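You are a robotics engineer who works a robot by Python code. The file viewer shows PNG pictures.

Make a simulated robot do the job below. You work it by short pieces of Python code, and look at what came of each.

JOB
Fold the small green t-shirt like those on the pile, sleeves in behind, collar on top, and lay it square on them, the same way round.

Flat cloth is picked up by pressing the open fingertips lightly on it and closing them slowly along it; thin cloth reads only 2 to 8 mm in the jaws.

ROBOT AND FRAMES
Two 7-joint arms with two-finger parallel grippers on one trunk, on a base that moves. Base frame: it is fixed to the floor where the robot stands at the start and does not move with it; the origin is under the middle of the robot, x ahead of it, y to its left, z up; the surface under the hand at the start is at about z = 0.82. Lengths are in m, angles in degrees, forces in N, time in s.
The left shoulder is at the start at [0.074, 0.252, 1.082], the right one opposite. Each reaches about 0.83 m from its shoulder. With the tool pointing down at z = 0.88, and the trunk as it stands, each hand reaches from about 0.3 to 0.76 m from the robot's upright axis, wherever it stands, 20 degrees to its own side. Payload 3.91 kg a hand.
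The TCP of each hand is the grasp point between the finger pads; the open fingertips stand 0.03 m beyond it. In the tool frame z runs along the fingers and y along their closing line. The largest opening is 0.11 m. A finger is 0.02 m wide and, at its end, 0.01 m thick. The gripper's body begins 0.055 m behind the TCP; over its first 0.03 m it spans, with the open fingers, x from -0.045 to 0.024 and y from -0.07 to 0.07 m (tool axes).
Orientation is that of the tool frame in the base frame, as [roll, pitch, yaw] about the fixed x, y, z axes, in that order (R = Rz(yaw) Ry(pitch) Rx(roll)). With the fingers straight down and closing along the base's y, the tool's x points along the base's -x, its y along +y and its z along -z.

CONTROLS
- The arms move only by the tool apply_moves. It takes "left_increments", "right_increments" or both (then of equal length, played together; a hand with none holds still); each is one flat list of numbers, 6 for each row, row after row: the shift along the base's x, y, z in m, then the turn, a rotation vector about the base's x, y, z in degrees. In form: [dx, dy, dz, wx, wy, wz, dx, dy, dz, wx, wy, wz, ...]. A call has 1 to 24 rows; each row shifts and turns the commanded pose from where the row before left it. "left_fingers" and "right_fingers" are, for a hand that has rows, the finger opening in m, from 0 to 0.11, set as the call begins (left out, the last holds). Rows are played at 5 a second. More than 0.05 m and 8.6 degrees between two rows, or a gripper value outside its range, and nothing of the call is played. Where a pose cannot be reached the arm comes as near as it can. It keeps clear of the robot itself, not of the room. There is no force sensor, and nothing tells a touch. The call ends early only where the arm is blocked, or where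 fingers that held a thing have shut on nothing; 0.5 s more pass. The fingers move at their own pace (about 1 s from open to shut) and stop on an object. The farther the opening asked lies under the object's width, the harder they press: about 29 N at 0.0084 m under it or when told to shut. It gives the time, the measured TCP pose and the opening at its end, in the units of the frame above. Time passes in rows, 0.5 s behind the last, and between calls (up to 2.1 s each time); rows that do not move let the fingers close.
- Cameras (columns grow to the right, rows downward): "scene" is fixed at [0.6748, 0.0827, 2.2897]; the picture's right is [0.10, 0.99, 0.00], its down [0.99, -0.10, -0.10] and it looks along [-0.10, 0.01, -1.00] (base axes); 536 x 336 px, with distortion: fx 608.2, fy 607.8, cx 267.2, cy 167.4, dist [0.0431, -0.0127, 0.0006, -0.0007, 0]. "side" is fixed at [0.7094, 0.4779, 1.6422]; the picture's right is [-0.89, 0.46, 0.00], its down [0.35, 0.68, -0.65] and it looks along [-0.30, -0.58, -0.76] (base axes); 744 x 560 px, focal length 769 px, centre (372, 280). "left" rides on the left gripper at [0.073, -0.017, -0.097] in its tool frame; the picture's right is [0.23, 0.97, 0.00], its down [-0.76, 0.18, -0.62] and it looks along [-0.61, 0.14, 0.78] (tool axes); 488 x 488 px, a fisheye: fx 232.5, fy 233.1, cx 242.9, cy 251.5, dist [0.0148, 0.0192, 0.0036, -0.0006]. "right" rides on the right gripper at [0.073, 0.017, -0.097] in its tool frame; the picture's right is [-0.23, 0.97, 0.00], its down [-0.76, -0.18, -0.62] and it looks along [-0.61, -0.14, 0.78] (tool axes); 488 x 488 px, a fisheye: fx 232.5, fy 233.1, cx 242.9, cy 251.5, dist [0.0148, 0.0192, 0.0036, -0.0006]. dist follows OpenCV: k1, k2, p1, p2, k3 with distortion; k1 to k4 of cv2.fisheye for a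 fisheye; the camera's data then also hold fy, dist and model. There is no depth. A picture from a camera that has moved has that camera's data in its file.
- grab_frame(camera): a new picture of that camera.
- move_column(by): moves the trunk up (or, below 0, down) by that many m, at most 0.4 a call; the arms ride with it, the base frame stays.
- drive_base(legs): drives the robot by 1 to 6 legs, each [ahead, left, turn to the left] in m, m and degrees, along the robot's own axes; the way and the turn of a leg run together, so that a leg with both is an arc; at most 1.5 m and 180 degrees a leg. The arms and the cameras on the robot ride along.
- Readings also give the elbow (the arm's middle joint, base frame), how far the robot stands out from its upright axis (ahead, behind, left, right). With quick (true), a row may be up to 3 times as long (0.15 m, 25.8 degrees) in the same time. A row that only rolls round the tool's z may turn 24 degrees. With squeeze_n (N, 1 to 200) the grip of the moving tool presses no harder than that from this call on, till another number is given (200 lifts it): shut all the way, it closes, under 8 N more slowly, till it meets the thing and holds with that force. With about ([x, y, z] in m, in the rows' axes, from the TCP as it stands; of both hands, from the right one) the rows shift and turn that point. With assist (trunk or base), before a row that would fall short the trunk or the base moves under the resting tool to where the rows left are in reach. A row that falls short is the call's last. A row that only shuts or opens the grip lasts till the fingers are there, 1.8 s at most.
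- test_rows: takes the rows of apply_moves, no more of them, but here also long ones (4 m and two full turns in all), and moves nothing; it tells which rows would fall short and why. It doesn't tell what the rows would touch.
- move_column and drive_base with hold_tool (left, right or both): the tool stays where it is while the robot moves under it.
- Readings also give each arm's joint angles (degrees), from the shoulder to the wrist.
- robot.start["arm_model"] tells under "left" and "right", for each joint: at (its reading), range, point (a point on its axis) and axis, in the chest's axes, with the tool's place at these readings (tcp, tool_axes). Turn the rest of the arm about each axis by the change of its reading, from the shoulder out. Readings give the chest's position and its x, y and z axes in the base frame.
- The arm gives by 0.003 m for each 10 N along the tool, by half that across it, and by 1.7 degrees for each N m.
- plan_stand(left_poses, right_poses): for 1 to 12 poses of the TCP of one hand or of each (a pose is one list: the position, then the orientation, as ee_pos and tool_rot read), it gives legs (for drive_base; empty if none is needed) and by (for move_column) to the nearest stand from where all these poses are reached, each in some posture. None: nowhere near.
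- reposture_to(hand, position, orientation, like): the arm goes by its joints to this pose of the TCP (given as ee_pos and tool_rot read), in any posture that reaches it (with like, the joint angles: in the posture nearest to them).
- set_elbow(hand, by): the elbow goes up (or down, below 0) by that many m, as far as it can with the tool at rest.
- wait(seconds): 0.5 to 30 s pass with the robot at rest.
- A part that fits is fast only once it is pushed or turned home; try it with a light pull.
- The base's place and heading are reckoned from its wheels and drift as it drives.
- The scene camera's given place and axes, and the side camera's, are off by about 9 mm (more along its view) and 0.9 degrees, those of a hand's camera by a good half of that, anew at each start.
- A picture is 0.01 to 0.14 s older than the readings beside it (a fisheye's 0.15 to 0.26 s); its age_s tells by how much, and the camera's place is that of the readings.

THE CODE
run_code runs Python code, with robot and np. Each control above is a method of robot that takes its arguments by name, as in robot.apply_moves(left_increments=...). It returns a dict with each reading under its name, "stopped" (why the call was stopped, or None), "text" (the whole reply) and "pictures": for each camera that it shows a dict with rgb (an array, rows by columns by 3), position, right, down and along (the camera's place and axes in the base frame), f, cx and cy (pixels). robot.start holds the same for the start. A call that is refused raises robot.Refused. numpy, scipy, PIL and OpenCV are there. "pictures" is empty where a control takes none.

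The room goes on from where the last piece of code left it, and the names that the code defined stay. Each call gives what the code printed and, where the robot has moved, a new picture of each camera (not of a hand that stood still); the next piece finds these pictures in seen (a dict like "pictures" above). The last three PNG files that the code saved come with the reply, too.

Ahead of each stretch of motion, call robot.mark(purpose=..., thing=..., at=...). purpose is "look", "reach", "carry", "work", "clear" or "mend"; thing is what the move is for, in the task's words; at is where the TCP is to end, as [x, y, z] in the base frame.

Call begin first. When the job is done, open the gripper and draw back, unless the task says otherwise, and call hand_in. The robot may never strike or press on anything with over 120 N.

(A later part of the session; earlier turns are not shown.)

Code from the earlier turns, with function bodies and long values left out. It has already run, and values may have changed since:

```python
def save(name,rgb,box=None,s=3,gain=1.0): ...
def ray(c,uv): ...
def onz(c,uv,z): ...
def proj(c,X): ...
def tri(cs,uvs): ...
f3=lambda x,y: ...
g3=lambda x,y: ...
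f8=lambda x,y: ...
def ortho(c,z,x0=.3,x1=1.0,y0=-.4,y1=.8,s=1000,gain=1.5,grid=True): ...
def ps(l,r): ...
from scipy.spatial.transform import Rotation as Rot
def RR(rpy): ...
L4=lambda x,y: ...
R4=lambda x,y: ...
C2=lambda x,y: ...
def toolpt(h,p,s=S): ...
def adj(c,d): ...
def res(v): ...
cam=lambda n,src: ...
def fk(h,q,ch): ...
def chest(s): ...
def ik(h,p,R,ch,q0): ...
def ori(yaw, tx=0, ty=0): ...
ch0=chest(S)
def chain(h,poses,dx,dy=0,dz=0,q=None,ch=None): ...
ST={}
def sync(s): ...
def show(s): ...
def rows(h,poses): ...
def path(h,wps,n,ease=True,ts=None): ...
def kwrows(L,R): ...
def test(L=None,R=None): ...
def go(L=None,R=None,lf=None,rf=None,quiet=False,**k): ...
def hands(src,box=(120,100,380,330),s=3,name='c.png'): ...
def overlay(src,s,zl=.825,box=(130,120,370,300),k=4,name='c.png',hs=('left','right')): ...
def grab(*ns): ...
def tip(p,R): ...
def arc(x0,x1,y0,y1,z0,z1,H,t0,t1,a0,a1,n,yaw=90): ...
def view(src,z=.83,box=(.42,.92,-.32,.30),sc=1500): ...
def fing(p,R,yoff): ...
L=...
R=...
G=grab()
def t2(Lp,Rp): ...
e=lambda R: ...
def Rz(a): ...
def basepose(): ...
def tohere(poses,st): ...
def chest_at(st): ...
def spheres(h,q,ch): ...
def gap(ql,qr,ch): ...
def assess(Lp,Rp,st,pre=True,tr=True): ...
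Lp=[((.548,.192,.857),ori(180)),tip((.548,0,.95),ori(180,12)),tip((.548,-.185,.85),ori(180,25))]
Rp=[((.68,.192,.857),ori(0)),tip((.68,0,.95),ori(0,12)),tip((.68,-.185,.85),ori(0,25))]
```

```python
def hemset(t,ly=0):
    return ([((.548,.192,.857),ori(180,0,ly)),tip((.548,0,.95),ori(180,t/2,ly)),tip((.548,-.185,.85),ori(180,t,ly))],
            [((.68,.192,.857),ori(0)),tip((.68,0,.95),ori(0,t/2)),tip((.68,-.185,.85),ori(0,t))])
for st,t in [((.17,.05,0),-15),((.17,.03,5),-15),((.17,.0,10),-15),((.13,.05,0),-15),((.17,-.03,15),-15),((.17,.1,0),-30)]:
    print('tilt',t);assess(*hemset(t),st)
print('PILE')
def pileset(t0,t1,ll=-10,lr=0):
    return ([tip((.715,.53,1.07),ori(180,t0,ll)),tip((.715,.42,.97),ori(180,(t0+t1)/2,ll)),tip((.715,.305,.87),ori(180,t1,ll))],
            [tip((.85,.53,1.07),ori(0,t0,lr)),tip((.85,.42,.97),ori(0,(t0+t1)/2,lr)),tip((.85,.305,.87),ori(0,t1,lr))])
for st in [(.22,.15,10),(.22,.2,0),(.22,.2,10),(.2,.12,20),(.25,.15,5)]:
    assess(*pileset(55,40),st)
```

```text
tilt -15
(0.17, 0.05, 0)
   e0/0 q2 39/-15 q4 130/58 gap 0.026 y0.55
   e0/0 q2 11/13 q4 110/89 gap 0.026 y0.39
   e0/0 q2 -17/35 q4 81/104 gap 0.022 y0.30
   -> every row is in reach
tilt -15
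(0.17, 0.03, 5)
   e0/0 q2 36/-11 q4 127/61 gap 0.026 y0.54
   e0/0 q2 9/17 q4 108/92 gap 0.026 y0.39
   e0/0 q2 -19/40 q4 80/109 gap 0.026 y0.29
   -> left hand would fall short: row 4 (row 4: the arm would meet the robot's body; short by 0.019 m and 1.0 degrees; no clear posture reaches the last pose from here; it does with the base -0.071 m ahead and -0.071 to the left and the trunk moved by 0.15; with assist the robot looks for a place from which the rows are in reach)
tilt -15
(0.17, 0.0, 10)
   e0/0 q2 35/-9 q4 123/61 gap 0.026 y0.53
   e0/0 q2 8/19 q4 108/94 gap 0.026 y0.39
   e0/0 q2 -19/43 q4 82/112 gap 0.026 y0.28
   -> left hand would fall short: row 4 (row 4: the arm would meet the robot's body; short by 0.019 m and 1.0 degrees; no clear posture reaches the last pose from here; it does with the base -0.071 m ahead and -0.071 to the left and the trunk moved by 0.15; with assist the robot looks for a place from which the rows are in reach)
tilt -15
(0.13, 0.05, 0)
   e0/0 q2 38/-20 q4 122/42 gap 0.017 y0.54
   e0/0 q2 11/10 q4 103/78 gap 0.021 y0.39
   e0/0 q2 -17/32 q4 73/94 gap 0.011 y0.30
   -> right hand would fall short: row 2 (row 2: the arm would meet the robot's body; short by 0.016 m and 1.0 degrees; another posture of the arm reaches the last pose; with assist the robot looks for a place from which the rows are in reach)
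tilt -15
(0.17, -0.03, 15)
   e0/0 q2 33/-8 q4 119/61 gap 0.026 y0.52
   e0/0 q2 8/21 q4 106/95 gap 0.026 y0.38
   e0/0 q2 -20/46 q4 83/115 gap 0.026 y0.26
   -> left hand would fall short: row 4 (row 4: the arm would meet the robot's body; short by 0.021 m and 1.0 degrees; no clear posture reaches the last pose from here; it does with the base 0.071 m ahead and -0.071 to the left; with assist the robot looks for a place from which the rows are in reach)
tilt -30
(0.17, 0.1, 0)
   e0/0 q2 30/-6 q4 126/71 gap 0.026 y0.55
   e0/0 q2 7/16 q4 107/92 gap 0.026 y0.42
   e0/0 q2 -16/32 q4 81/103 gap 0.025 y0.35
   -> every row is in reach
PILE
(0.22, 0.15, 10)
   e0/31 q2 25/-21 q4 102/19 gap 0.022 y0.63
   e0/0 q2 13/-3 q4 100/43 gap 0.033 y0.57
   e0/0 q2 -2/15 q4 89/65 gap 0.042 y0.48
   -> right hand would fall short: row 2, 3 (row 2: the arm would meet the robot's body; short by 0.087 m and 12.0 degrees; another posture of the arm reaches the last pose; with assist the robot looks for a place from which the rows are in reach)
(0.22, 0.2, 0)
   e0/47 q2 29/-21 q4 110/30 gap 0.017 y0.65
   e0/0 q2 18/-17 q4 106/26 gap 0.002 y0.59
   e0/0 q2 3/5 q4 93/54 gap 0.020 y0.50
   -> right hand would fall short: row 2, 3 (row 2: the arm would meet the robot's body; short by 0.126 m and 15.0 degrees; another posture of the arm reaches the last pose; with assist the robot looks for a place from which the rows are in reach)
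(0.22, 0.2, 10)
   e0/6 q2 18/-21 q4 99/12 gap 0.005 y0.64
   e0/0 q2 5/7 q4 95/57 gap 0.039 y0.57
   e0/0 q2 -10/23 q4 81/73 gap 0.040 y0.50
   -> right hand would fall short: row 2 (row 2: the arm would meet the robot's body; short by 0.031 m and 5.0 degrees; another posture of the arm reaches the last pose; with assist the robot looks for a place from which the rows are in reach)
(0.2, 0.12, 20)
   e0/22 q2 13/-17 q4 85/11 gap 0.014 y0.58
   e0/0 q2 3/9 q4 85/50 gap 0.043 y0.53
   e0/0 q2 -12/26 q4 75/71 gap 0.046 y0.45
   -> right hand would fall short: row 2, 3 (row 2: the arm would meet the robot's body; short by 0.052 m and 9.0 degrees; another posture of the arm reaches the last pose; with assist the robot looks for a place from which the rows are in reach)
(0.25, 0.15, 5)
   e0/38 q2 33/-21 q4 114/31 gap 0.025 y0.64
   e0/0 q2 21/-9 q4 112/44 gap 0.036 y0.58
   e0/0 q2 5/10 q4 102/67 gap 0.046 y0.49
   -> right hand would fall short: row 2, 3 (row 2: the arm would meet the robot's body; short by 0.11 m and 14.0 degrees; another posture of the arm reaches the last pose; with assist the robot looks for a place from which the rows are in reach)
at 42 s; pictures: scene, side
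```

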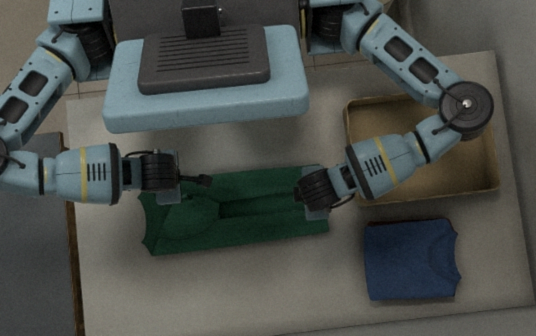

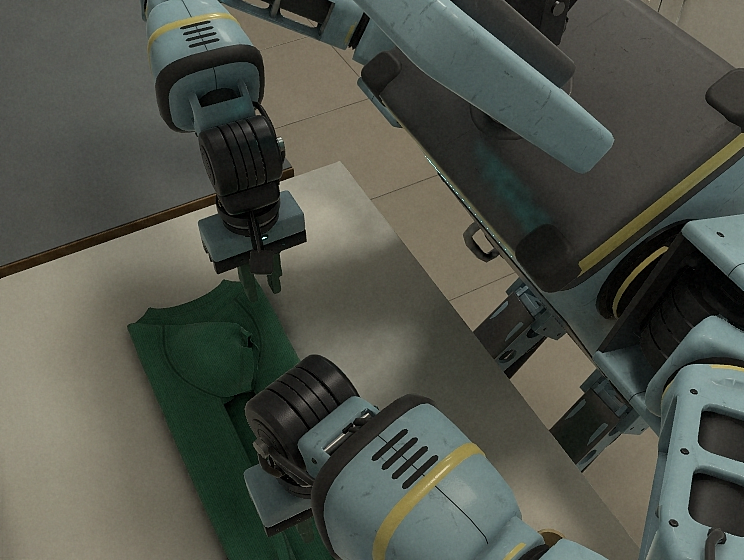

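```python
def pileset(t0,t1,yz=-20,ll=-8):
    def o(yaw,t,z,l=0): return Rz(z)@ori(yaw,t,l)
    return ([tip((.715,.525,1.07),o(180,t0,yz,ll)),tip((.715,.42,.97),o(180,(t0+t1)/2,yz/2,ll)),tip((.715,.305,.87),o(180,t1,0,ll))],
            [tip((.85,.525,1.07),o(0,t0,yz*.7)),tip((.85,.42,.97),o(0,(t0+t1)/2,yz*.3)),tip((.85,.305,.87),o(0,t1,0))])
for st in [(.22,.2,10),(.22,.18,15),(.21,.2,15),(.2,.18,20),(.25,.18,10)]:
    assess(*pileset(62,30),st)
```

```text
(0.22, 0.2, 10)
   e0/0 q2 22/-4 q4 114/51 gap 0.053 y0.66
   e0/0 q2 8/9 q4 101/62 gap 0.048 y0.59
   e0/0 q2 -4/18 q4 85/69 gap 0.037 y0.52
   -> every row is in reach
(0.22, 0.18, 15)
   e0/0 q2 19/2 q4 110/56 gap 0.053 y0.64
   e0/0 q2 5/14 q4 97/67 gap 0.048 y0.58
   e0/0 q2 -7/24 q4 82/74 gap 0.043 y0.51
   -> every row is in reach
(0.21, 0.2, 15)
   e0/0 q2 15/5 q4 106/58 gap 0.053 y0.64
   e0/0 q2 2/17 q4 93/67 gap 0.048 y0.58
   e0/0 q2 -11/26 q4 76/74 gap 0.040 y0.51
   -> every row is in reach
(0.2, 0.18, 20)
   e0/0 q2 13/9 q4 100/59 gap 0.053 y0.64
   e0/0 q2 -3/21 q4 86/69 gap 0.048 y0.56
   e0/0 q2 -16/31 q4 70/75 gap 0.043 y0.49
   -> every row is in reach
(0.25, 0.18, 10)
   e0/0 q2 27/-5 q4 121/56 gap 0.053 y0.67
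   e0/0 q2 13/8 q4 109/67 gap 0.048 y0.60
   e0/0 q2 1/18 q4 95/75 gap 0.043 y0.53
   -> every row is in reach
at 42 s; pictures: scene, side
```

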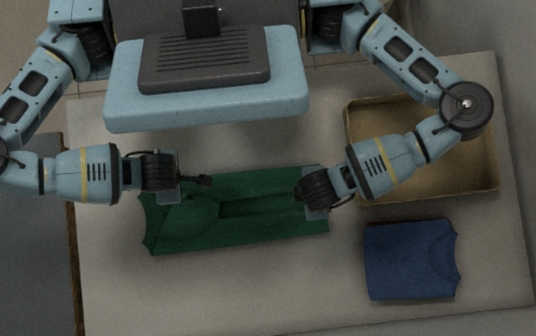

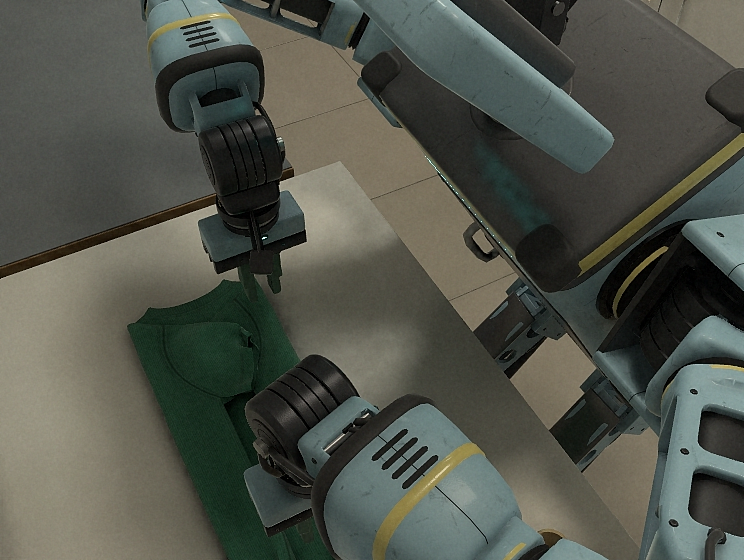

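```python
print('hem',onz(cam('left',G),[(60+272/2.5,20+281/2.5),(60+729/2.5,20+382/2.5)],.829))
robot.mark(purpose='reach',thing='green t-shirt, both hem corners',at=[0.55,0.192,0.858])
s=robot.drive_base(legs=[[0.005,0.048,0]]); sync(s); show(s)
def clear(L,R,every=2):
    s=ST['s'];ch=chest(s);ql=np.array(s['left_joint angles']);qr=np.array(s['right_joint angles']);o=[]
    n=max(len(L or []),len(R or []))
    for i in sorted(set(list(range(0,n,every))+[n-1])):
        el=er=0
        if L: ql,el=ik('left',np.array(L[i][0]),L[i][1],ch,ql)
        if R: qr,er=ik('right',np.array(R[i][0]),R[i][1],ch,qr)
        g,w=gap(ql,qr,ch);o.append('%d: e%.0f/%.0f gap %.3f y %.2f'%(i,el,er,g,w))
    print(' | '.join(o))
def now():
    s=ST['s'];print('gap, max y',gap(np.array(s['left_joint angles']),np.array(s['right_joint angles']),chest(s)),'elbows',s['left_elbow'],s['right_elbow'])
L=path('left',[((.56,.205,.925),ori(150)),((.551,.196,.885),ori(180))],16,ts=[0,.62,1])
R=path('right',[((.66,.06,.935),ori(38)),((.683,.196,.885),ori(0))],16,ts=[0,.55,1])
test(L,R);clear(L,R)
```

```text
hem [[0.5347 0.2115 0.829 ]
 [0.702  0.2148 0.829 ]]
t 42.8 stopped None base [0.175, 0.0503, 0.2] chest [0.2316, 0.0481, 1.0932]
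  left [0.6145, 0.228, 0.9251] [-179.9, 0.0, 90.0] w 0.0198 meas-cmd mm [0. 0. 0.] q [ 140.   44. -106.  120.  100.  -81.  -17.]
  right [0.5488, -0.0765, 0.9305] [179.7, -0.3, 90.3] w 0.0195 meas-cmd mm [0. 0. 0.] q [ 149.   35. -112.  130.  -76.   72.   -2.]
left_increments 16 max step 0.008 m 7.4 deg
right_increments 16 max step 0.023 m 7.3 deg
every row is in reach
0: e0/0 gap 0.150 y 0.56 | 2: e0/0 gap 0.126 y 0.56 | 4: e0/0 gap 0.115 y 0.56 | 6: e0/0 gap 0.078 y 0.56 | 8: e0/0 gap 0.042 y 0.56 | 10: e0/0 gap 0.025 y 0.55 | 12: e0/0 gap 0.031 y 0.55 | 14: e0/0 gap 0.027 y 0.54 | 15: e0/0 gap 0.026 y 0.54
at 43 s; pictures: scene, right, left, side
```

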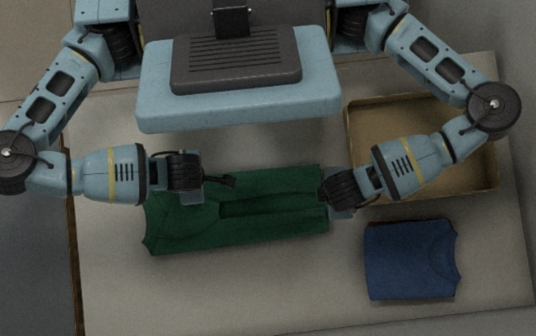

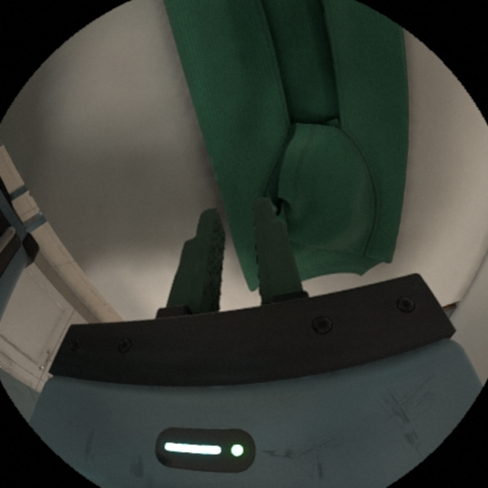

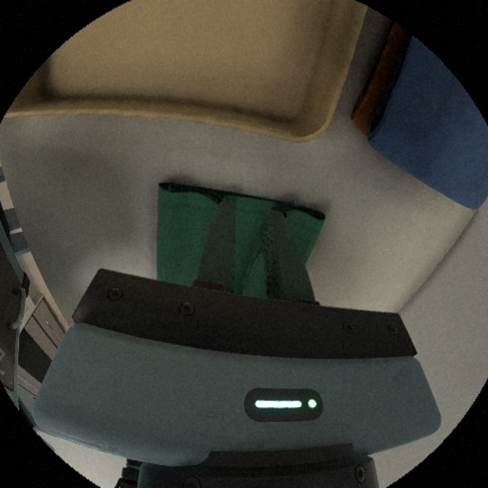

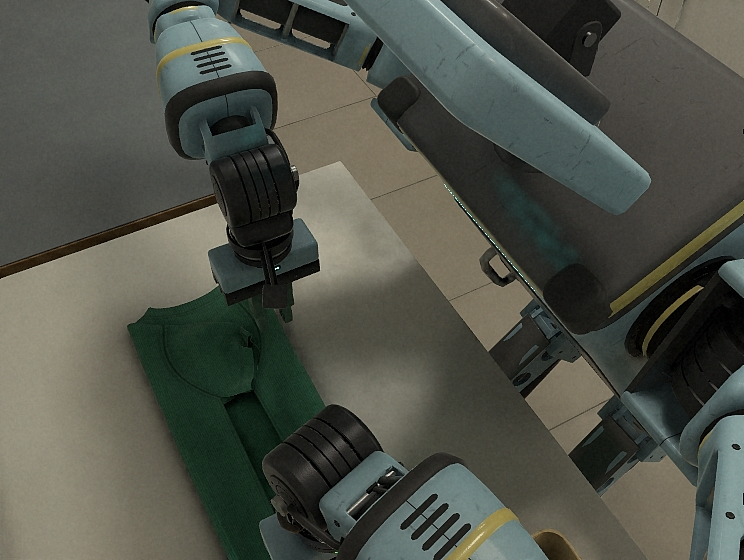

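```python
L=path('left',[((.556,.205,.925),ori(153)),((.550,.192,.878),ori(180))],16,ts=[0,.62,1])
R=path('right',[((.68,.055,.935),ori(36)),((.685,.194,.878),ori(0))],16,ts=[0,.55,1])
test(L,R);clear(L,R,3)
s=go(L,R,lf=.03,rf=.03);now()
G=grab(); overlay(G,s,.829)
```

```text
left_increments 16 max step 0.010 m 7.8 deg
right_increments 16 max step 0.025 m 7.6 deg
every row is in reach
0: e0/0 gap 0.150 y 0.57 | 3: e0/0 gap 0.128 y 0.56 | 6: e0/0 gap 0.090 y 0.56 | 9: e0/0 gap 0.047 y 0.55 | 12: e0/0 gap 0.038 y 0.55 | 15: e0/0 gap 0.029 y 0.54
t 47.3 stopped None base [0.175, 0.0506, 0.2] chest [0.232, 0.0494, 1.0935]
  left [0.5495, 0.1933, 0.8779] [179.9, 0.0, 180.0] w 0.0298 meas-cmd mm [-0.5  1.3 -0.1] q [ 140.   38. -114.  131.   94.  -72.   89.]
  right [0.6854, 0.195, 0.8777] [179.8, -0.1, 0.0] w 0.0295 meas-cmd mm [ 0.4  1.  -0.3] q [121. -15. -94.  57. -88.  87.  72.]
gap, max y (np.float64(0.02946550245259012), np.float64(0.5397473740487764)) elbows [0.5161, 0.4841, 1.163] [0.563, -0.0879, 1.0823]
at 47 s; pictures: scene, right, left, side, c.png
```

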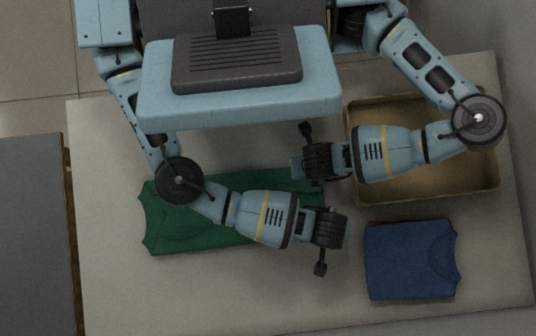

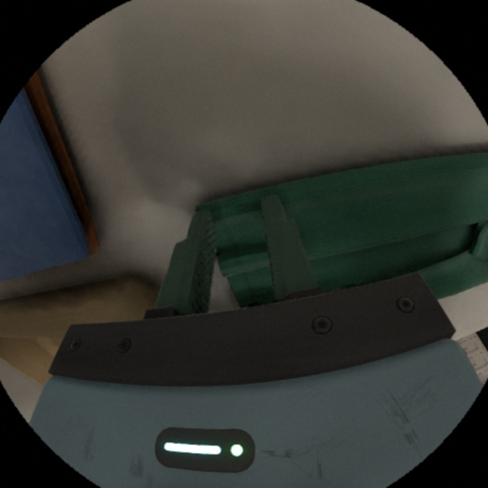

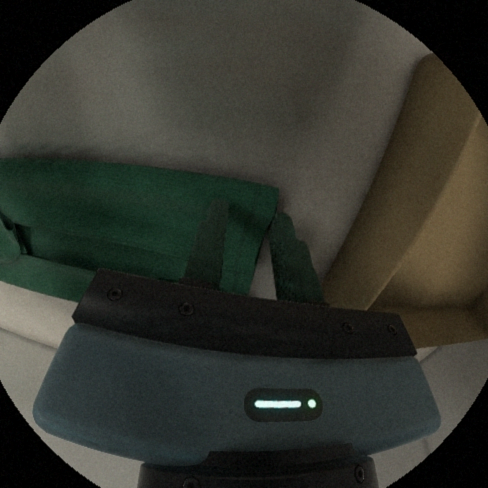

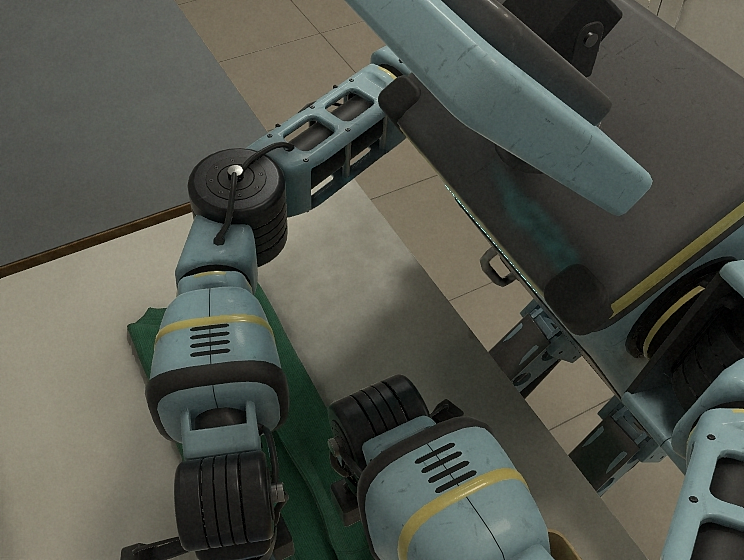

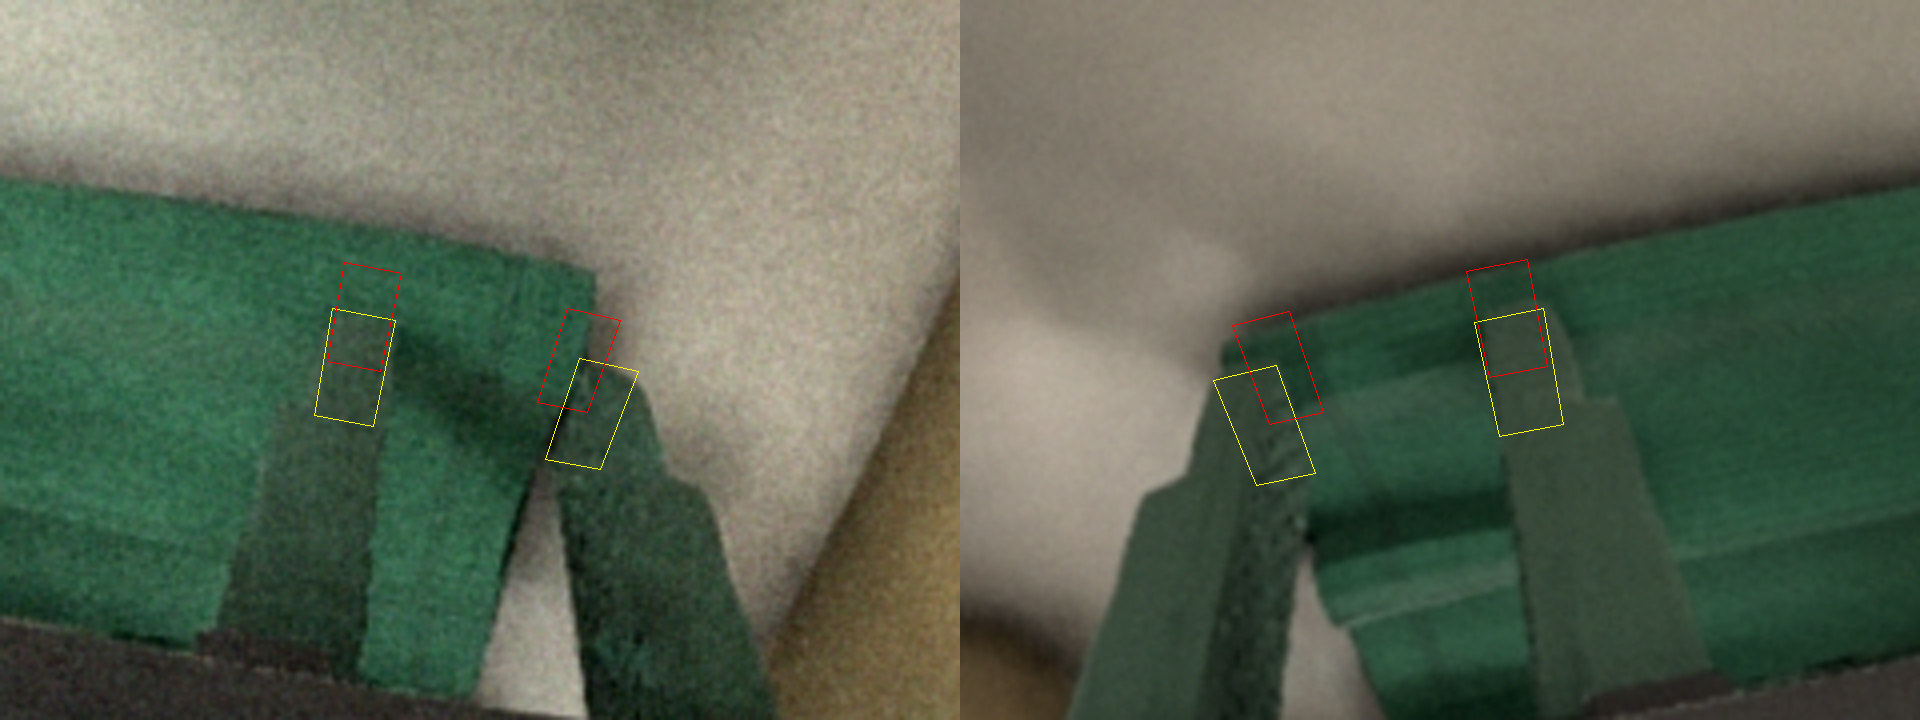

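```python
L=path('left',[((.547,.191,.863),ori(180)),((.5465,.191,.8545),ori(180))],4)
R=path('right',[((.679,.198,.864),ori(0)),((.6785,.198,.8555),ori(0))],4)
test(L,R)
s=go(L,R);now()
G=grab(); overlay(G,s,.827)
```

```text
left_increments 4 max step 0.007 m 0.0 deg
right_increments 4 max step 0.007 m 0.0 deg
every row is in reach
t 48.6 stopped None base [0.175, 0.0506, 0.2] chest [0.2314, 0.0491, 1.0938]
  left [0.5467, 0.1918, 0.8562] [179.8, 0.2, 179.9] w 0.0298 meas-cmd mm [0.2 0.8 1.7] q [ 137.   37. -115.  131.   90.  -70.   91.]
  right [0.679, 0.1994, 0.8591] [179.9, -0.3, 0.1] w 0.0295 meas-cmd mm [0.5 1.4 3.6] q [119. -15. -95.  58. -89.  86.  73.]
gap, max y (np.float64(0.025859489479128566), np.float64(0.5357785464345683)) elbows [0.522, 0.4809, 1.1499] [0.5621, -0.0851, 1.0719]
at 49 s; pictures: scene, right, left, side, c.png
```

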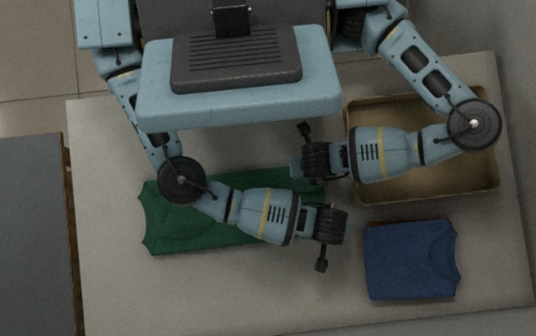

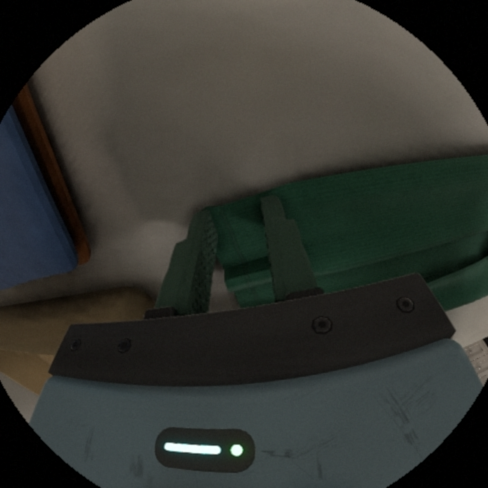

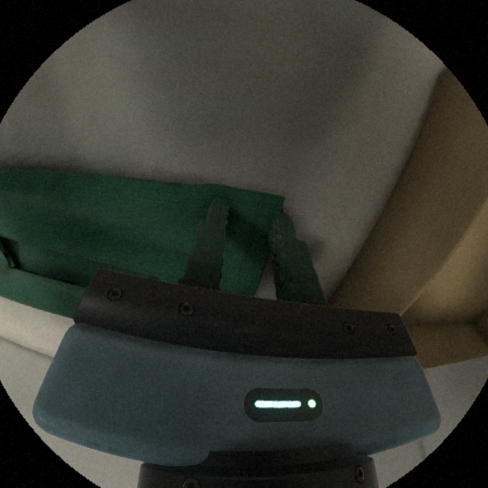

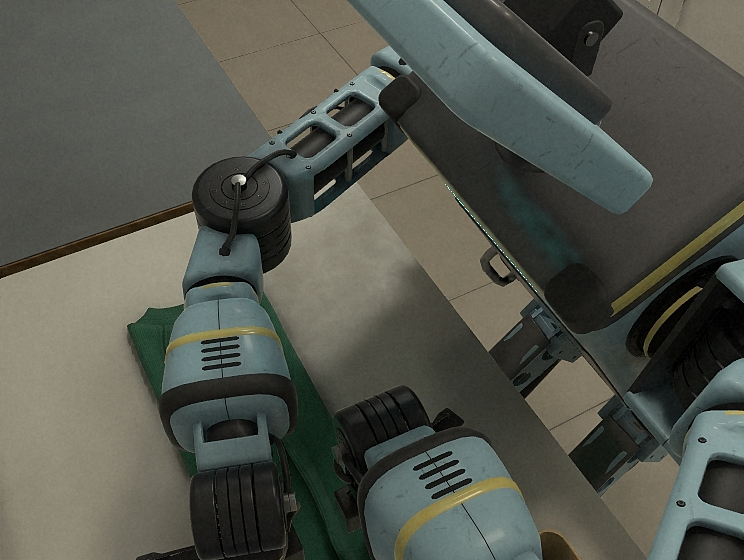

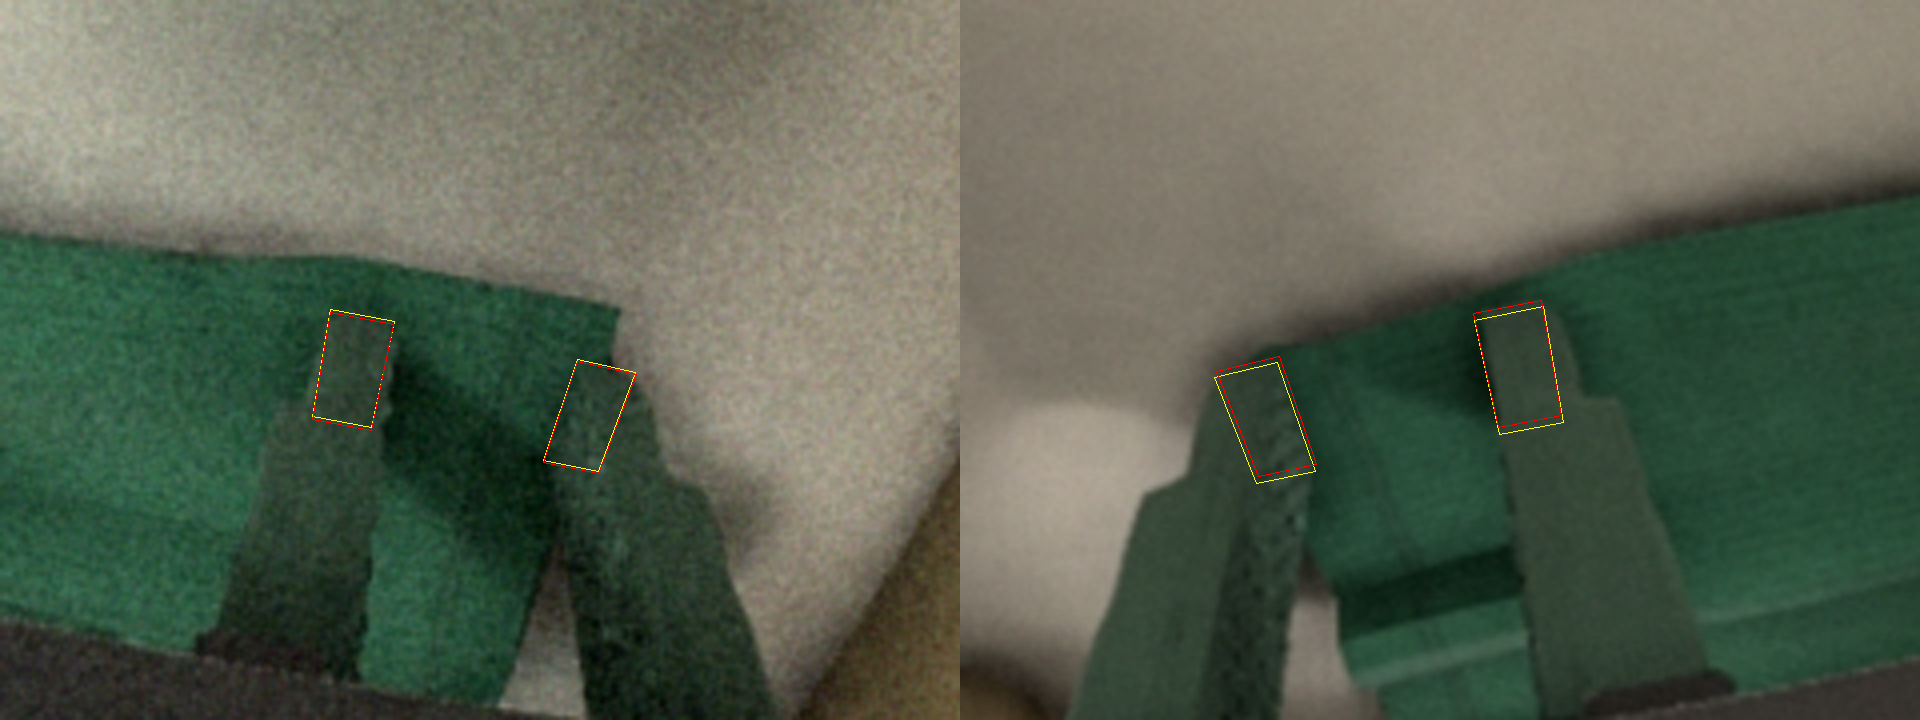

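```python
L=path('left',[((.5465,.181,.8540),ori(180))],4,ease=False)
R=path('right',[((.6785,.188,.8562),ori(0))],4,ease=False)
L+=L[-1:]*2;R+=R[-1:]*2
s=go(L,R,lf=0,rf=0,squeeze_n=7)
G=grab(); hands(G,(130,100,370,320),4)
```

```text
t 50.2 stopped None base [0.1751, 0.0506, 0.2] chest [0.2314, 0.0492, 1.094]
  left [0.5462, 0.1815, 0.8568] [179.9, 0.5, -180.0] w 0.0103 meas-cmd mm [-0.3  0.5  2.8] q [ 137.   35. -115.  131.   90.  -70.   93.]
  right [0.6783, 0.1893, 0.8595] [-180.0, -0.1, 0.0] w 0.0092 meas-cmd mm [-0.2  1.3  3.3] q [119. -13. -95.  61. -89.  86.  74.]
at 50 s; pictures: scene, right, left, side, c.png
```

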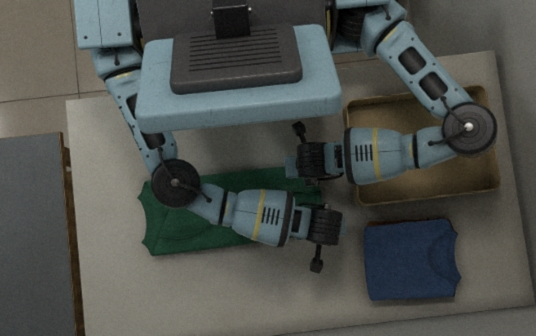

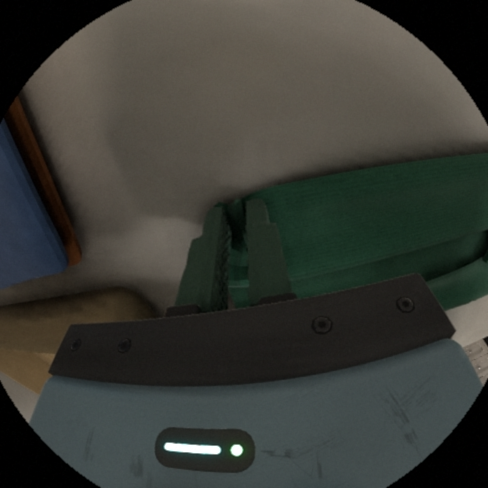

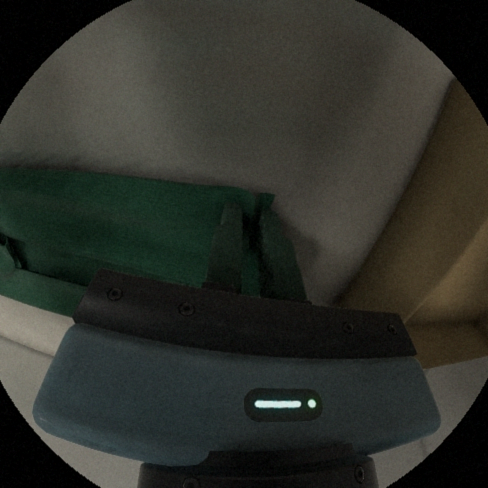

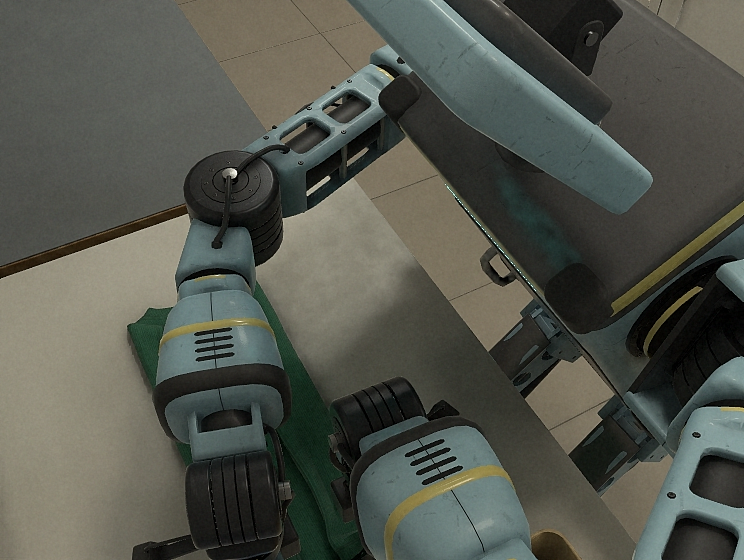

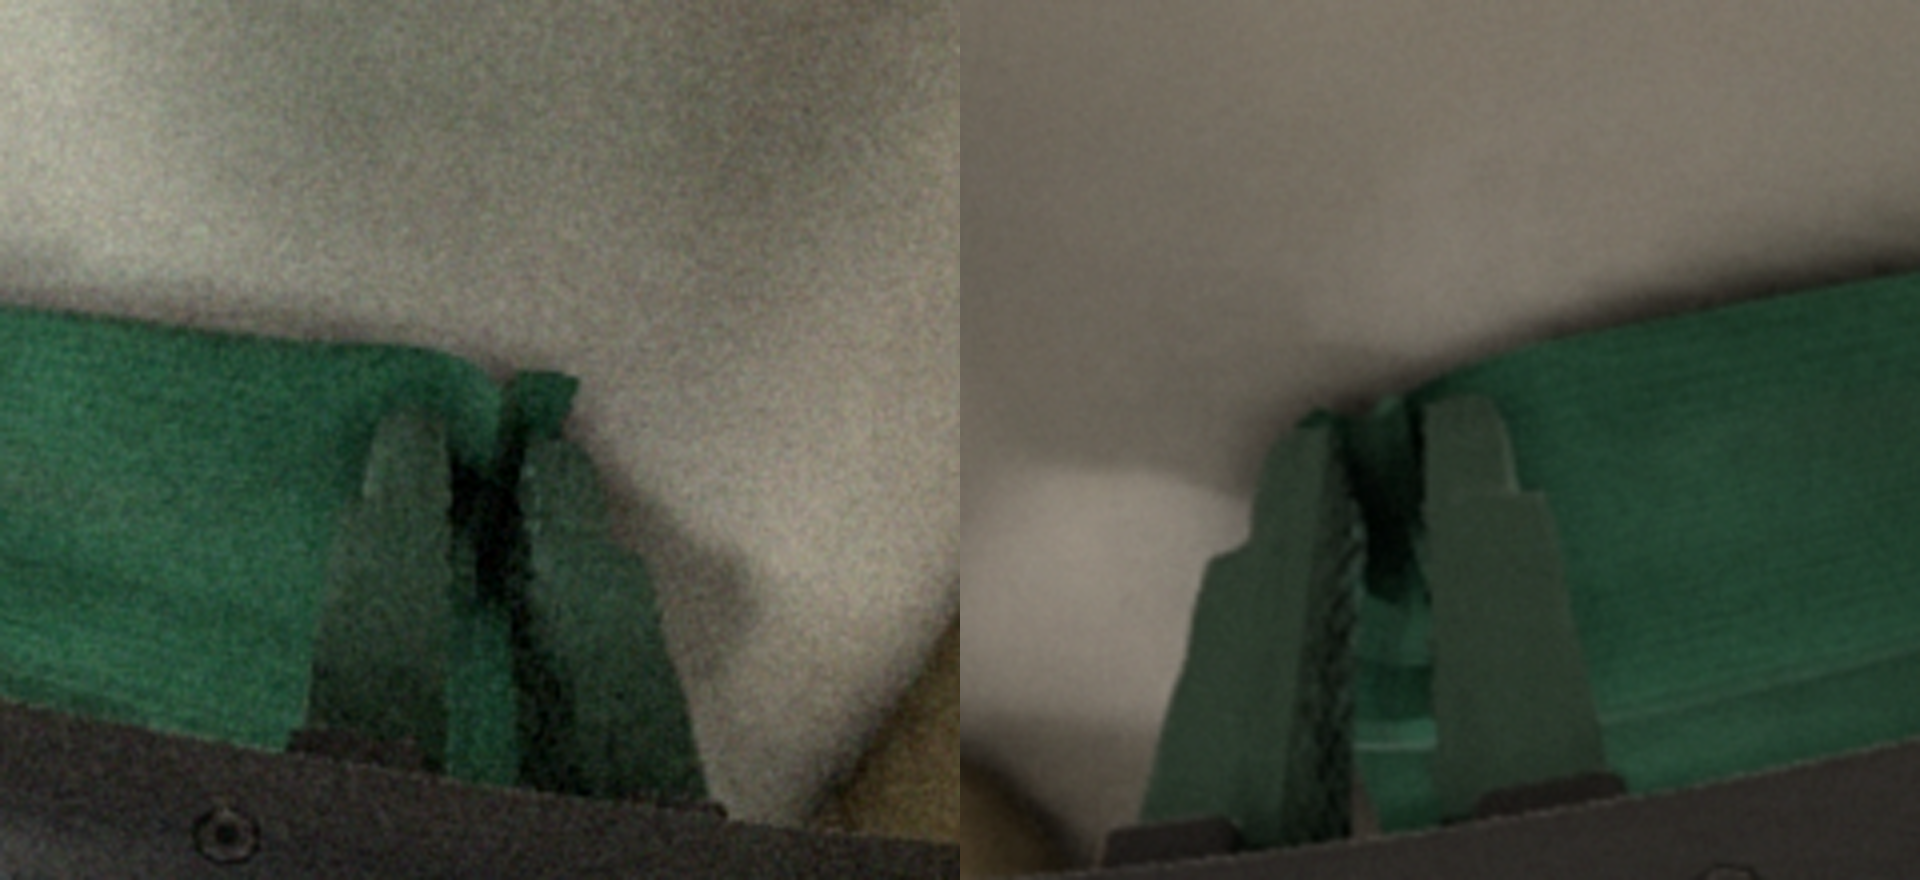

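```python
def arcy(x0,x1,y0,y1,z0,z1,H,t0,t1,a0,a1,n,yaw):
    out=[]
    for a in np.linspace(a0,a1,n+1)[1:]:
        u=(1-np.cos(np.radians(a)))/2; f=a/180
        out.append(tip((x0+(x1-x0)*u,y0+(y1-y0)*u,z0+(z1-z0)*f+H*np.sin(np.radians(a))),ori(yaw,t0+(t1-t0)*u**2)))
    return out
L=arcy(.5465,.551,.181,-.172,.826,.852,.115,0,-12,0,180,20,180)
R=arcy(.6785,.685,.188,-.168,.828,.853,.115,0,-5,0,180,20,0)
test(L,R);clear(L,R,3)
test(L+[tip((.551,-.195,.85),ori(180,-18))],R+[tip((.685,-.19,.85),ori(0,-5))])
test(L+[tip((.551,-.235,.85),ori(180,-30))],R+[tip((.685,-.23,.85),ori(0,-15))])
```

```text
left_increments 20 max step 0.027 m 1.2 deg
right_increments 20 max step 0.028 m 0.5 deg
every row is in reach
0: e0/0 gap 0.026 y 0.53 | 3: e0/0 gap 0.026 y 0.50 | 6: e0/0 gap 0.027 y 0.45 | 9: e0/0 gap 0.027 y 0.38 | 12: e0/0 gap 0.027 y 0.33 | 15: e0/0 gap 0.028 y 0.31 | 18: e0/0 gap 0.028 y 0.30 | 19: e0/0 gap 0.028 y 0.30
left_increments 21 max step 0.027 m 6.0 deg
right_increments 21 max step 0.028 m 0.5 deg
every row is in reach
left_increments 21 max step 0.055 m 18.0 deg
right_increments 21 max step 0.057 m 10.0 deg
every row is in reach
at 51 s; pictures: scene, right, side
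```

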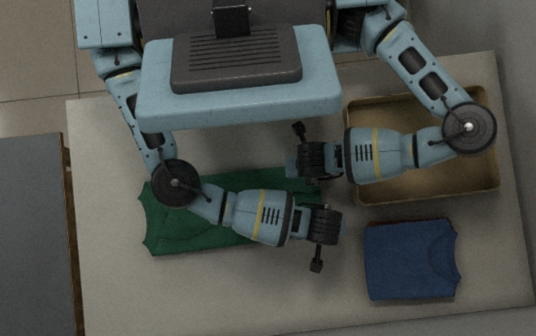

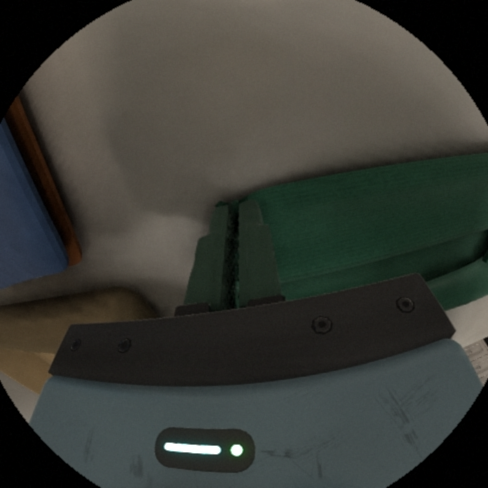

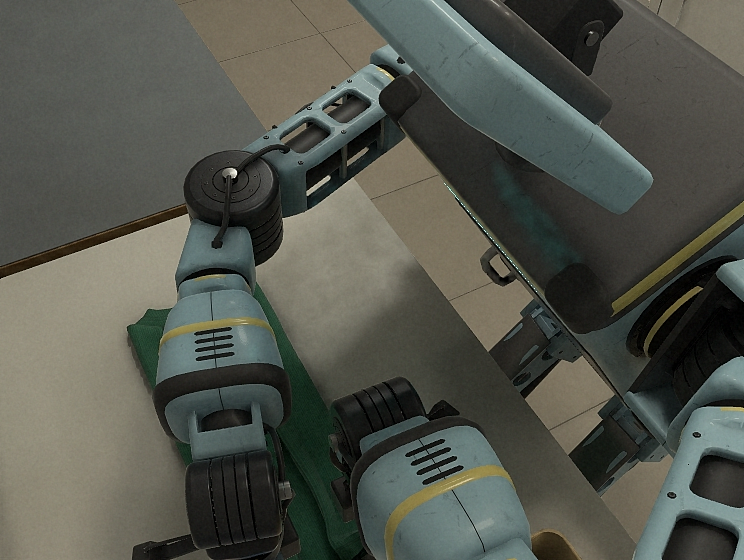

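```python
robot.mark(purpose='work',thing='green t-shirt: fold it in half, hem up to the collar',at=[0.551,-0.185,0.878])
LL,RRr=L,R
s=go(LL[:9],RRr[:9],squeeze_n=15)
G=grab(); hands(G,(60,60,440,370),2.5); save('a.png',G['side']['rgb'],(80,220,420,560),3,2)
```

```text
t 52.9 stopped None base [0.175, 0.0505, 0.2] chest [0.2319, 0.0491, 1.0938]
  left [0.5487, 0.0338, 0.9819] [-177.8, -0.2, -180.0] w 0.006 meas-cmd mm [0.3 0.6 0.6] q [147.  13. -99. 112. 112. -76.  95.]
  right [0.6818, 0.0389, 0.9832] [179.3, -0.1, 0.1] w 0.004 meas-cmd mm [0.6 0.6 0.4] q [129.  13. -86.  88. -82.  97.  76.]
at 53 s; pictures: scene, right, left, side, c.png, a.png
```

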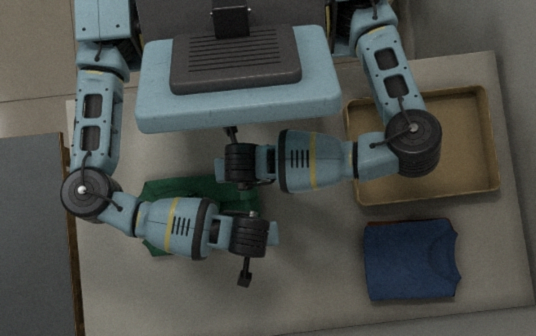

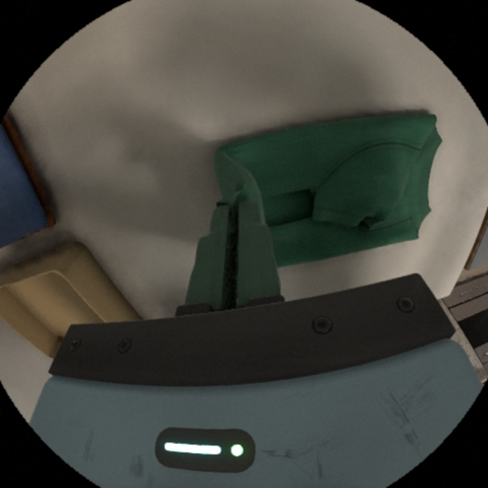

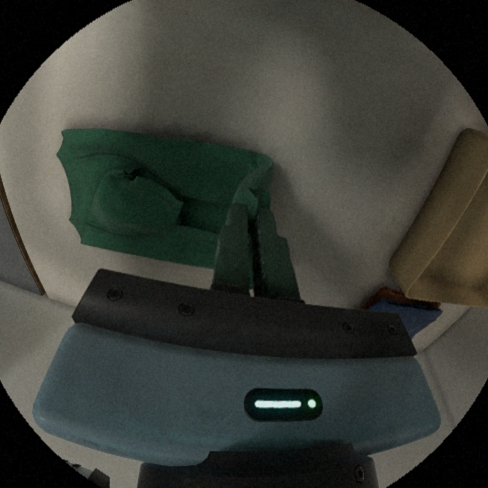

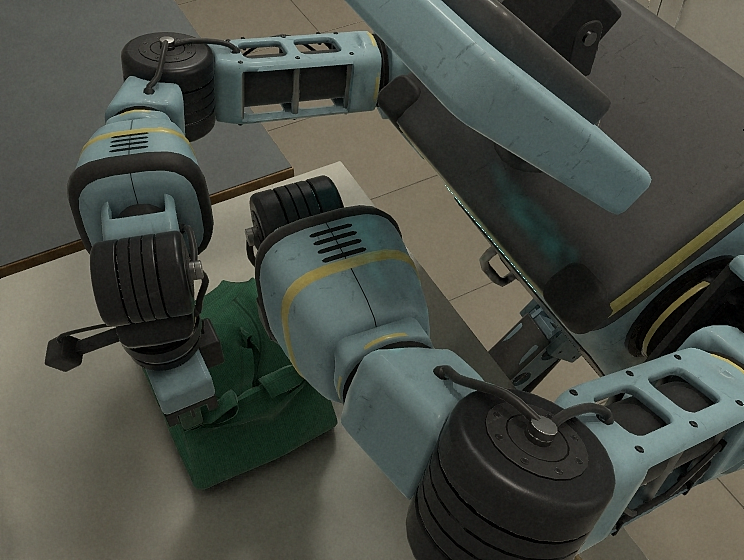

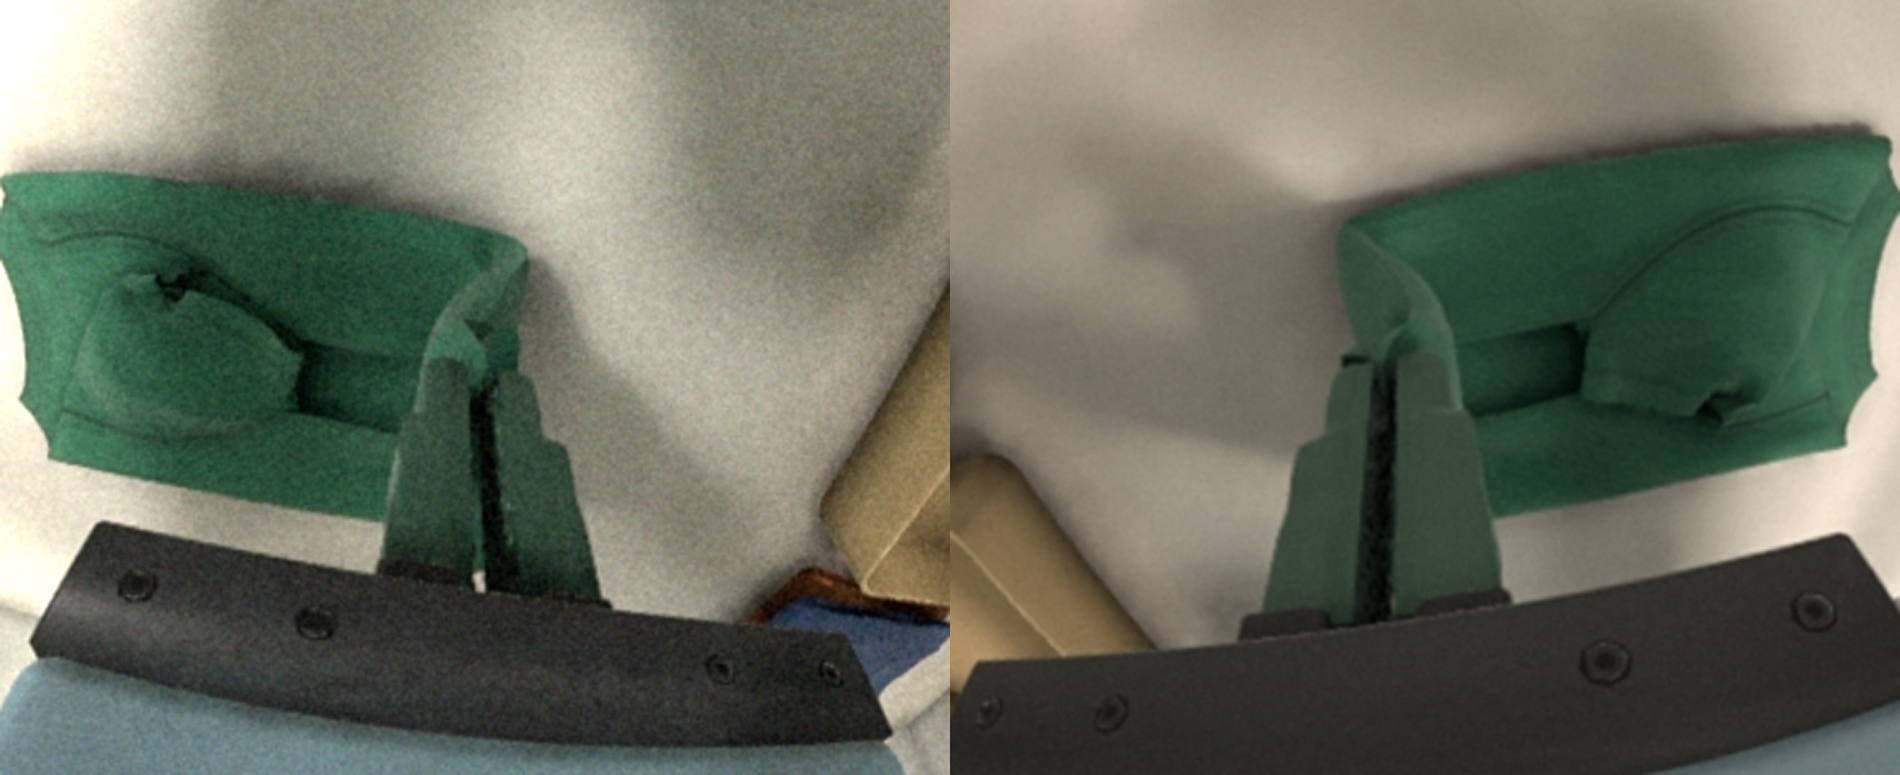

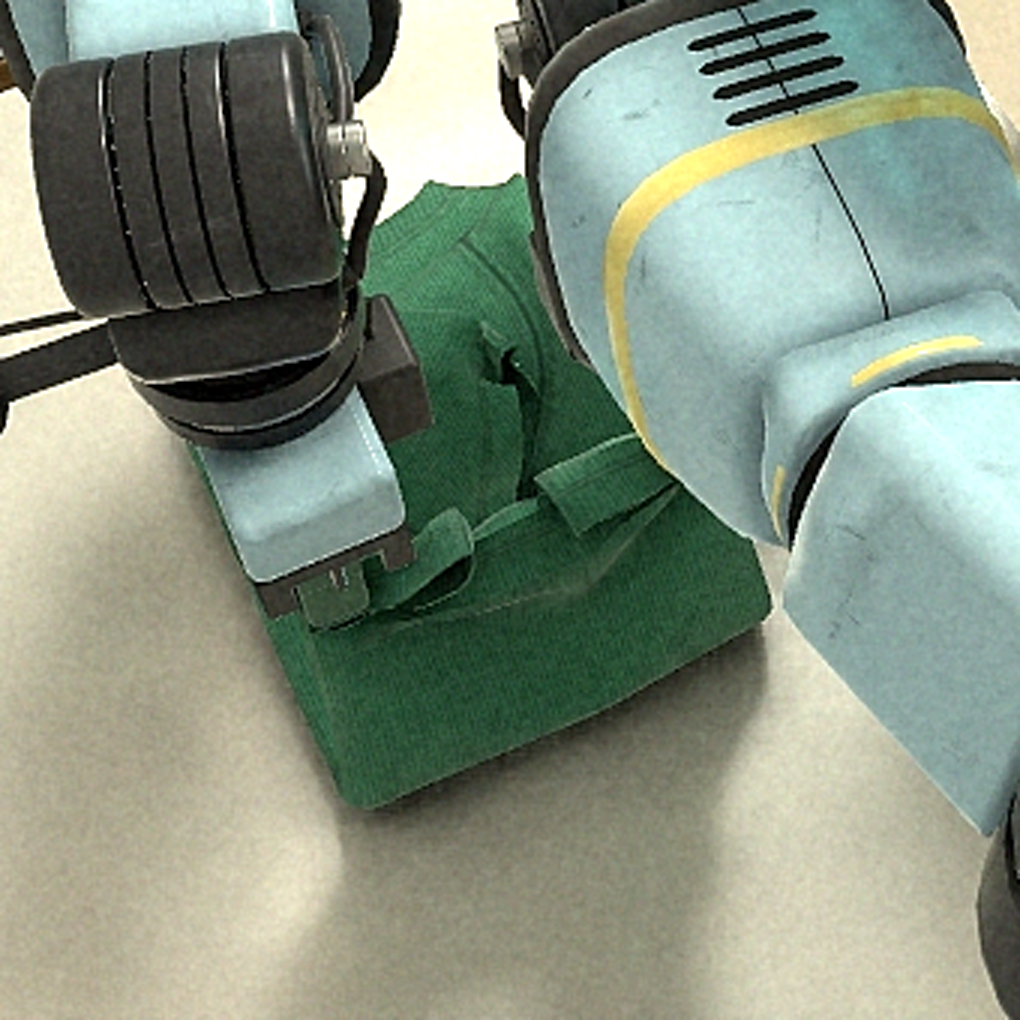

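```python
s=go(LL[9:],RRr[9:]);now()
G=grab(); hands(G,(20,60,400,370),2.5); view(G,.835,(.45,.8,-.32,.15),2000)
```

```text
t 57.9 stopped None base [0.175, 0.0506, 0.2] chest [0.2319, 0.0491, 1.0933]
  left [0.5503, -0.165, 0.8818] [-168.2, 0.1, -179.9] w 0.0063 meas-cmd mm [-0.7  0.8  0.5] q [115. -16. -87.  82.  82. -82.  98.]
  right [0.6858, -0.1647, 0.8832] [175.1, 0.2, -0.3] w 0.004 meas-cmd mm [0.8 0.7 0.3] q [120.  43. -91. 104. -93.  93.  62.]
gap, max y (np.float64(0.030430917610656107), np.float64(0.30342574340365897)) elbows [0.5588, 0.182, 1.051] [0.5161, -0.4049, 1.079]
at 58 s; pictures: scene, right, left, side, c.png, a.png
```

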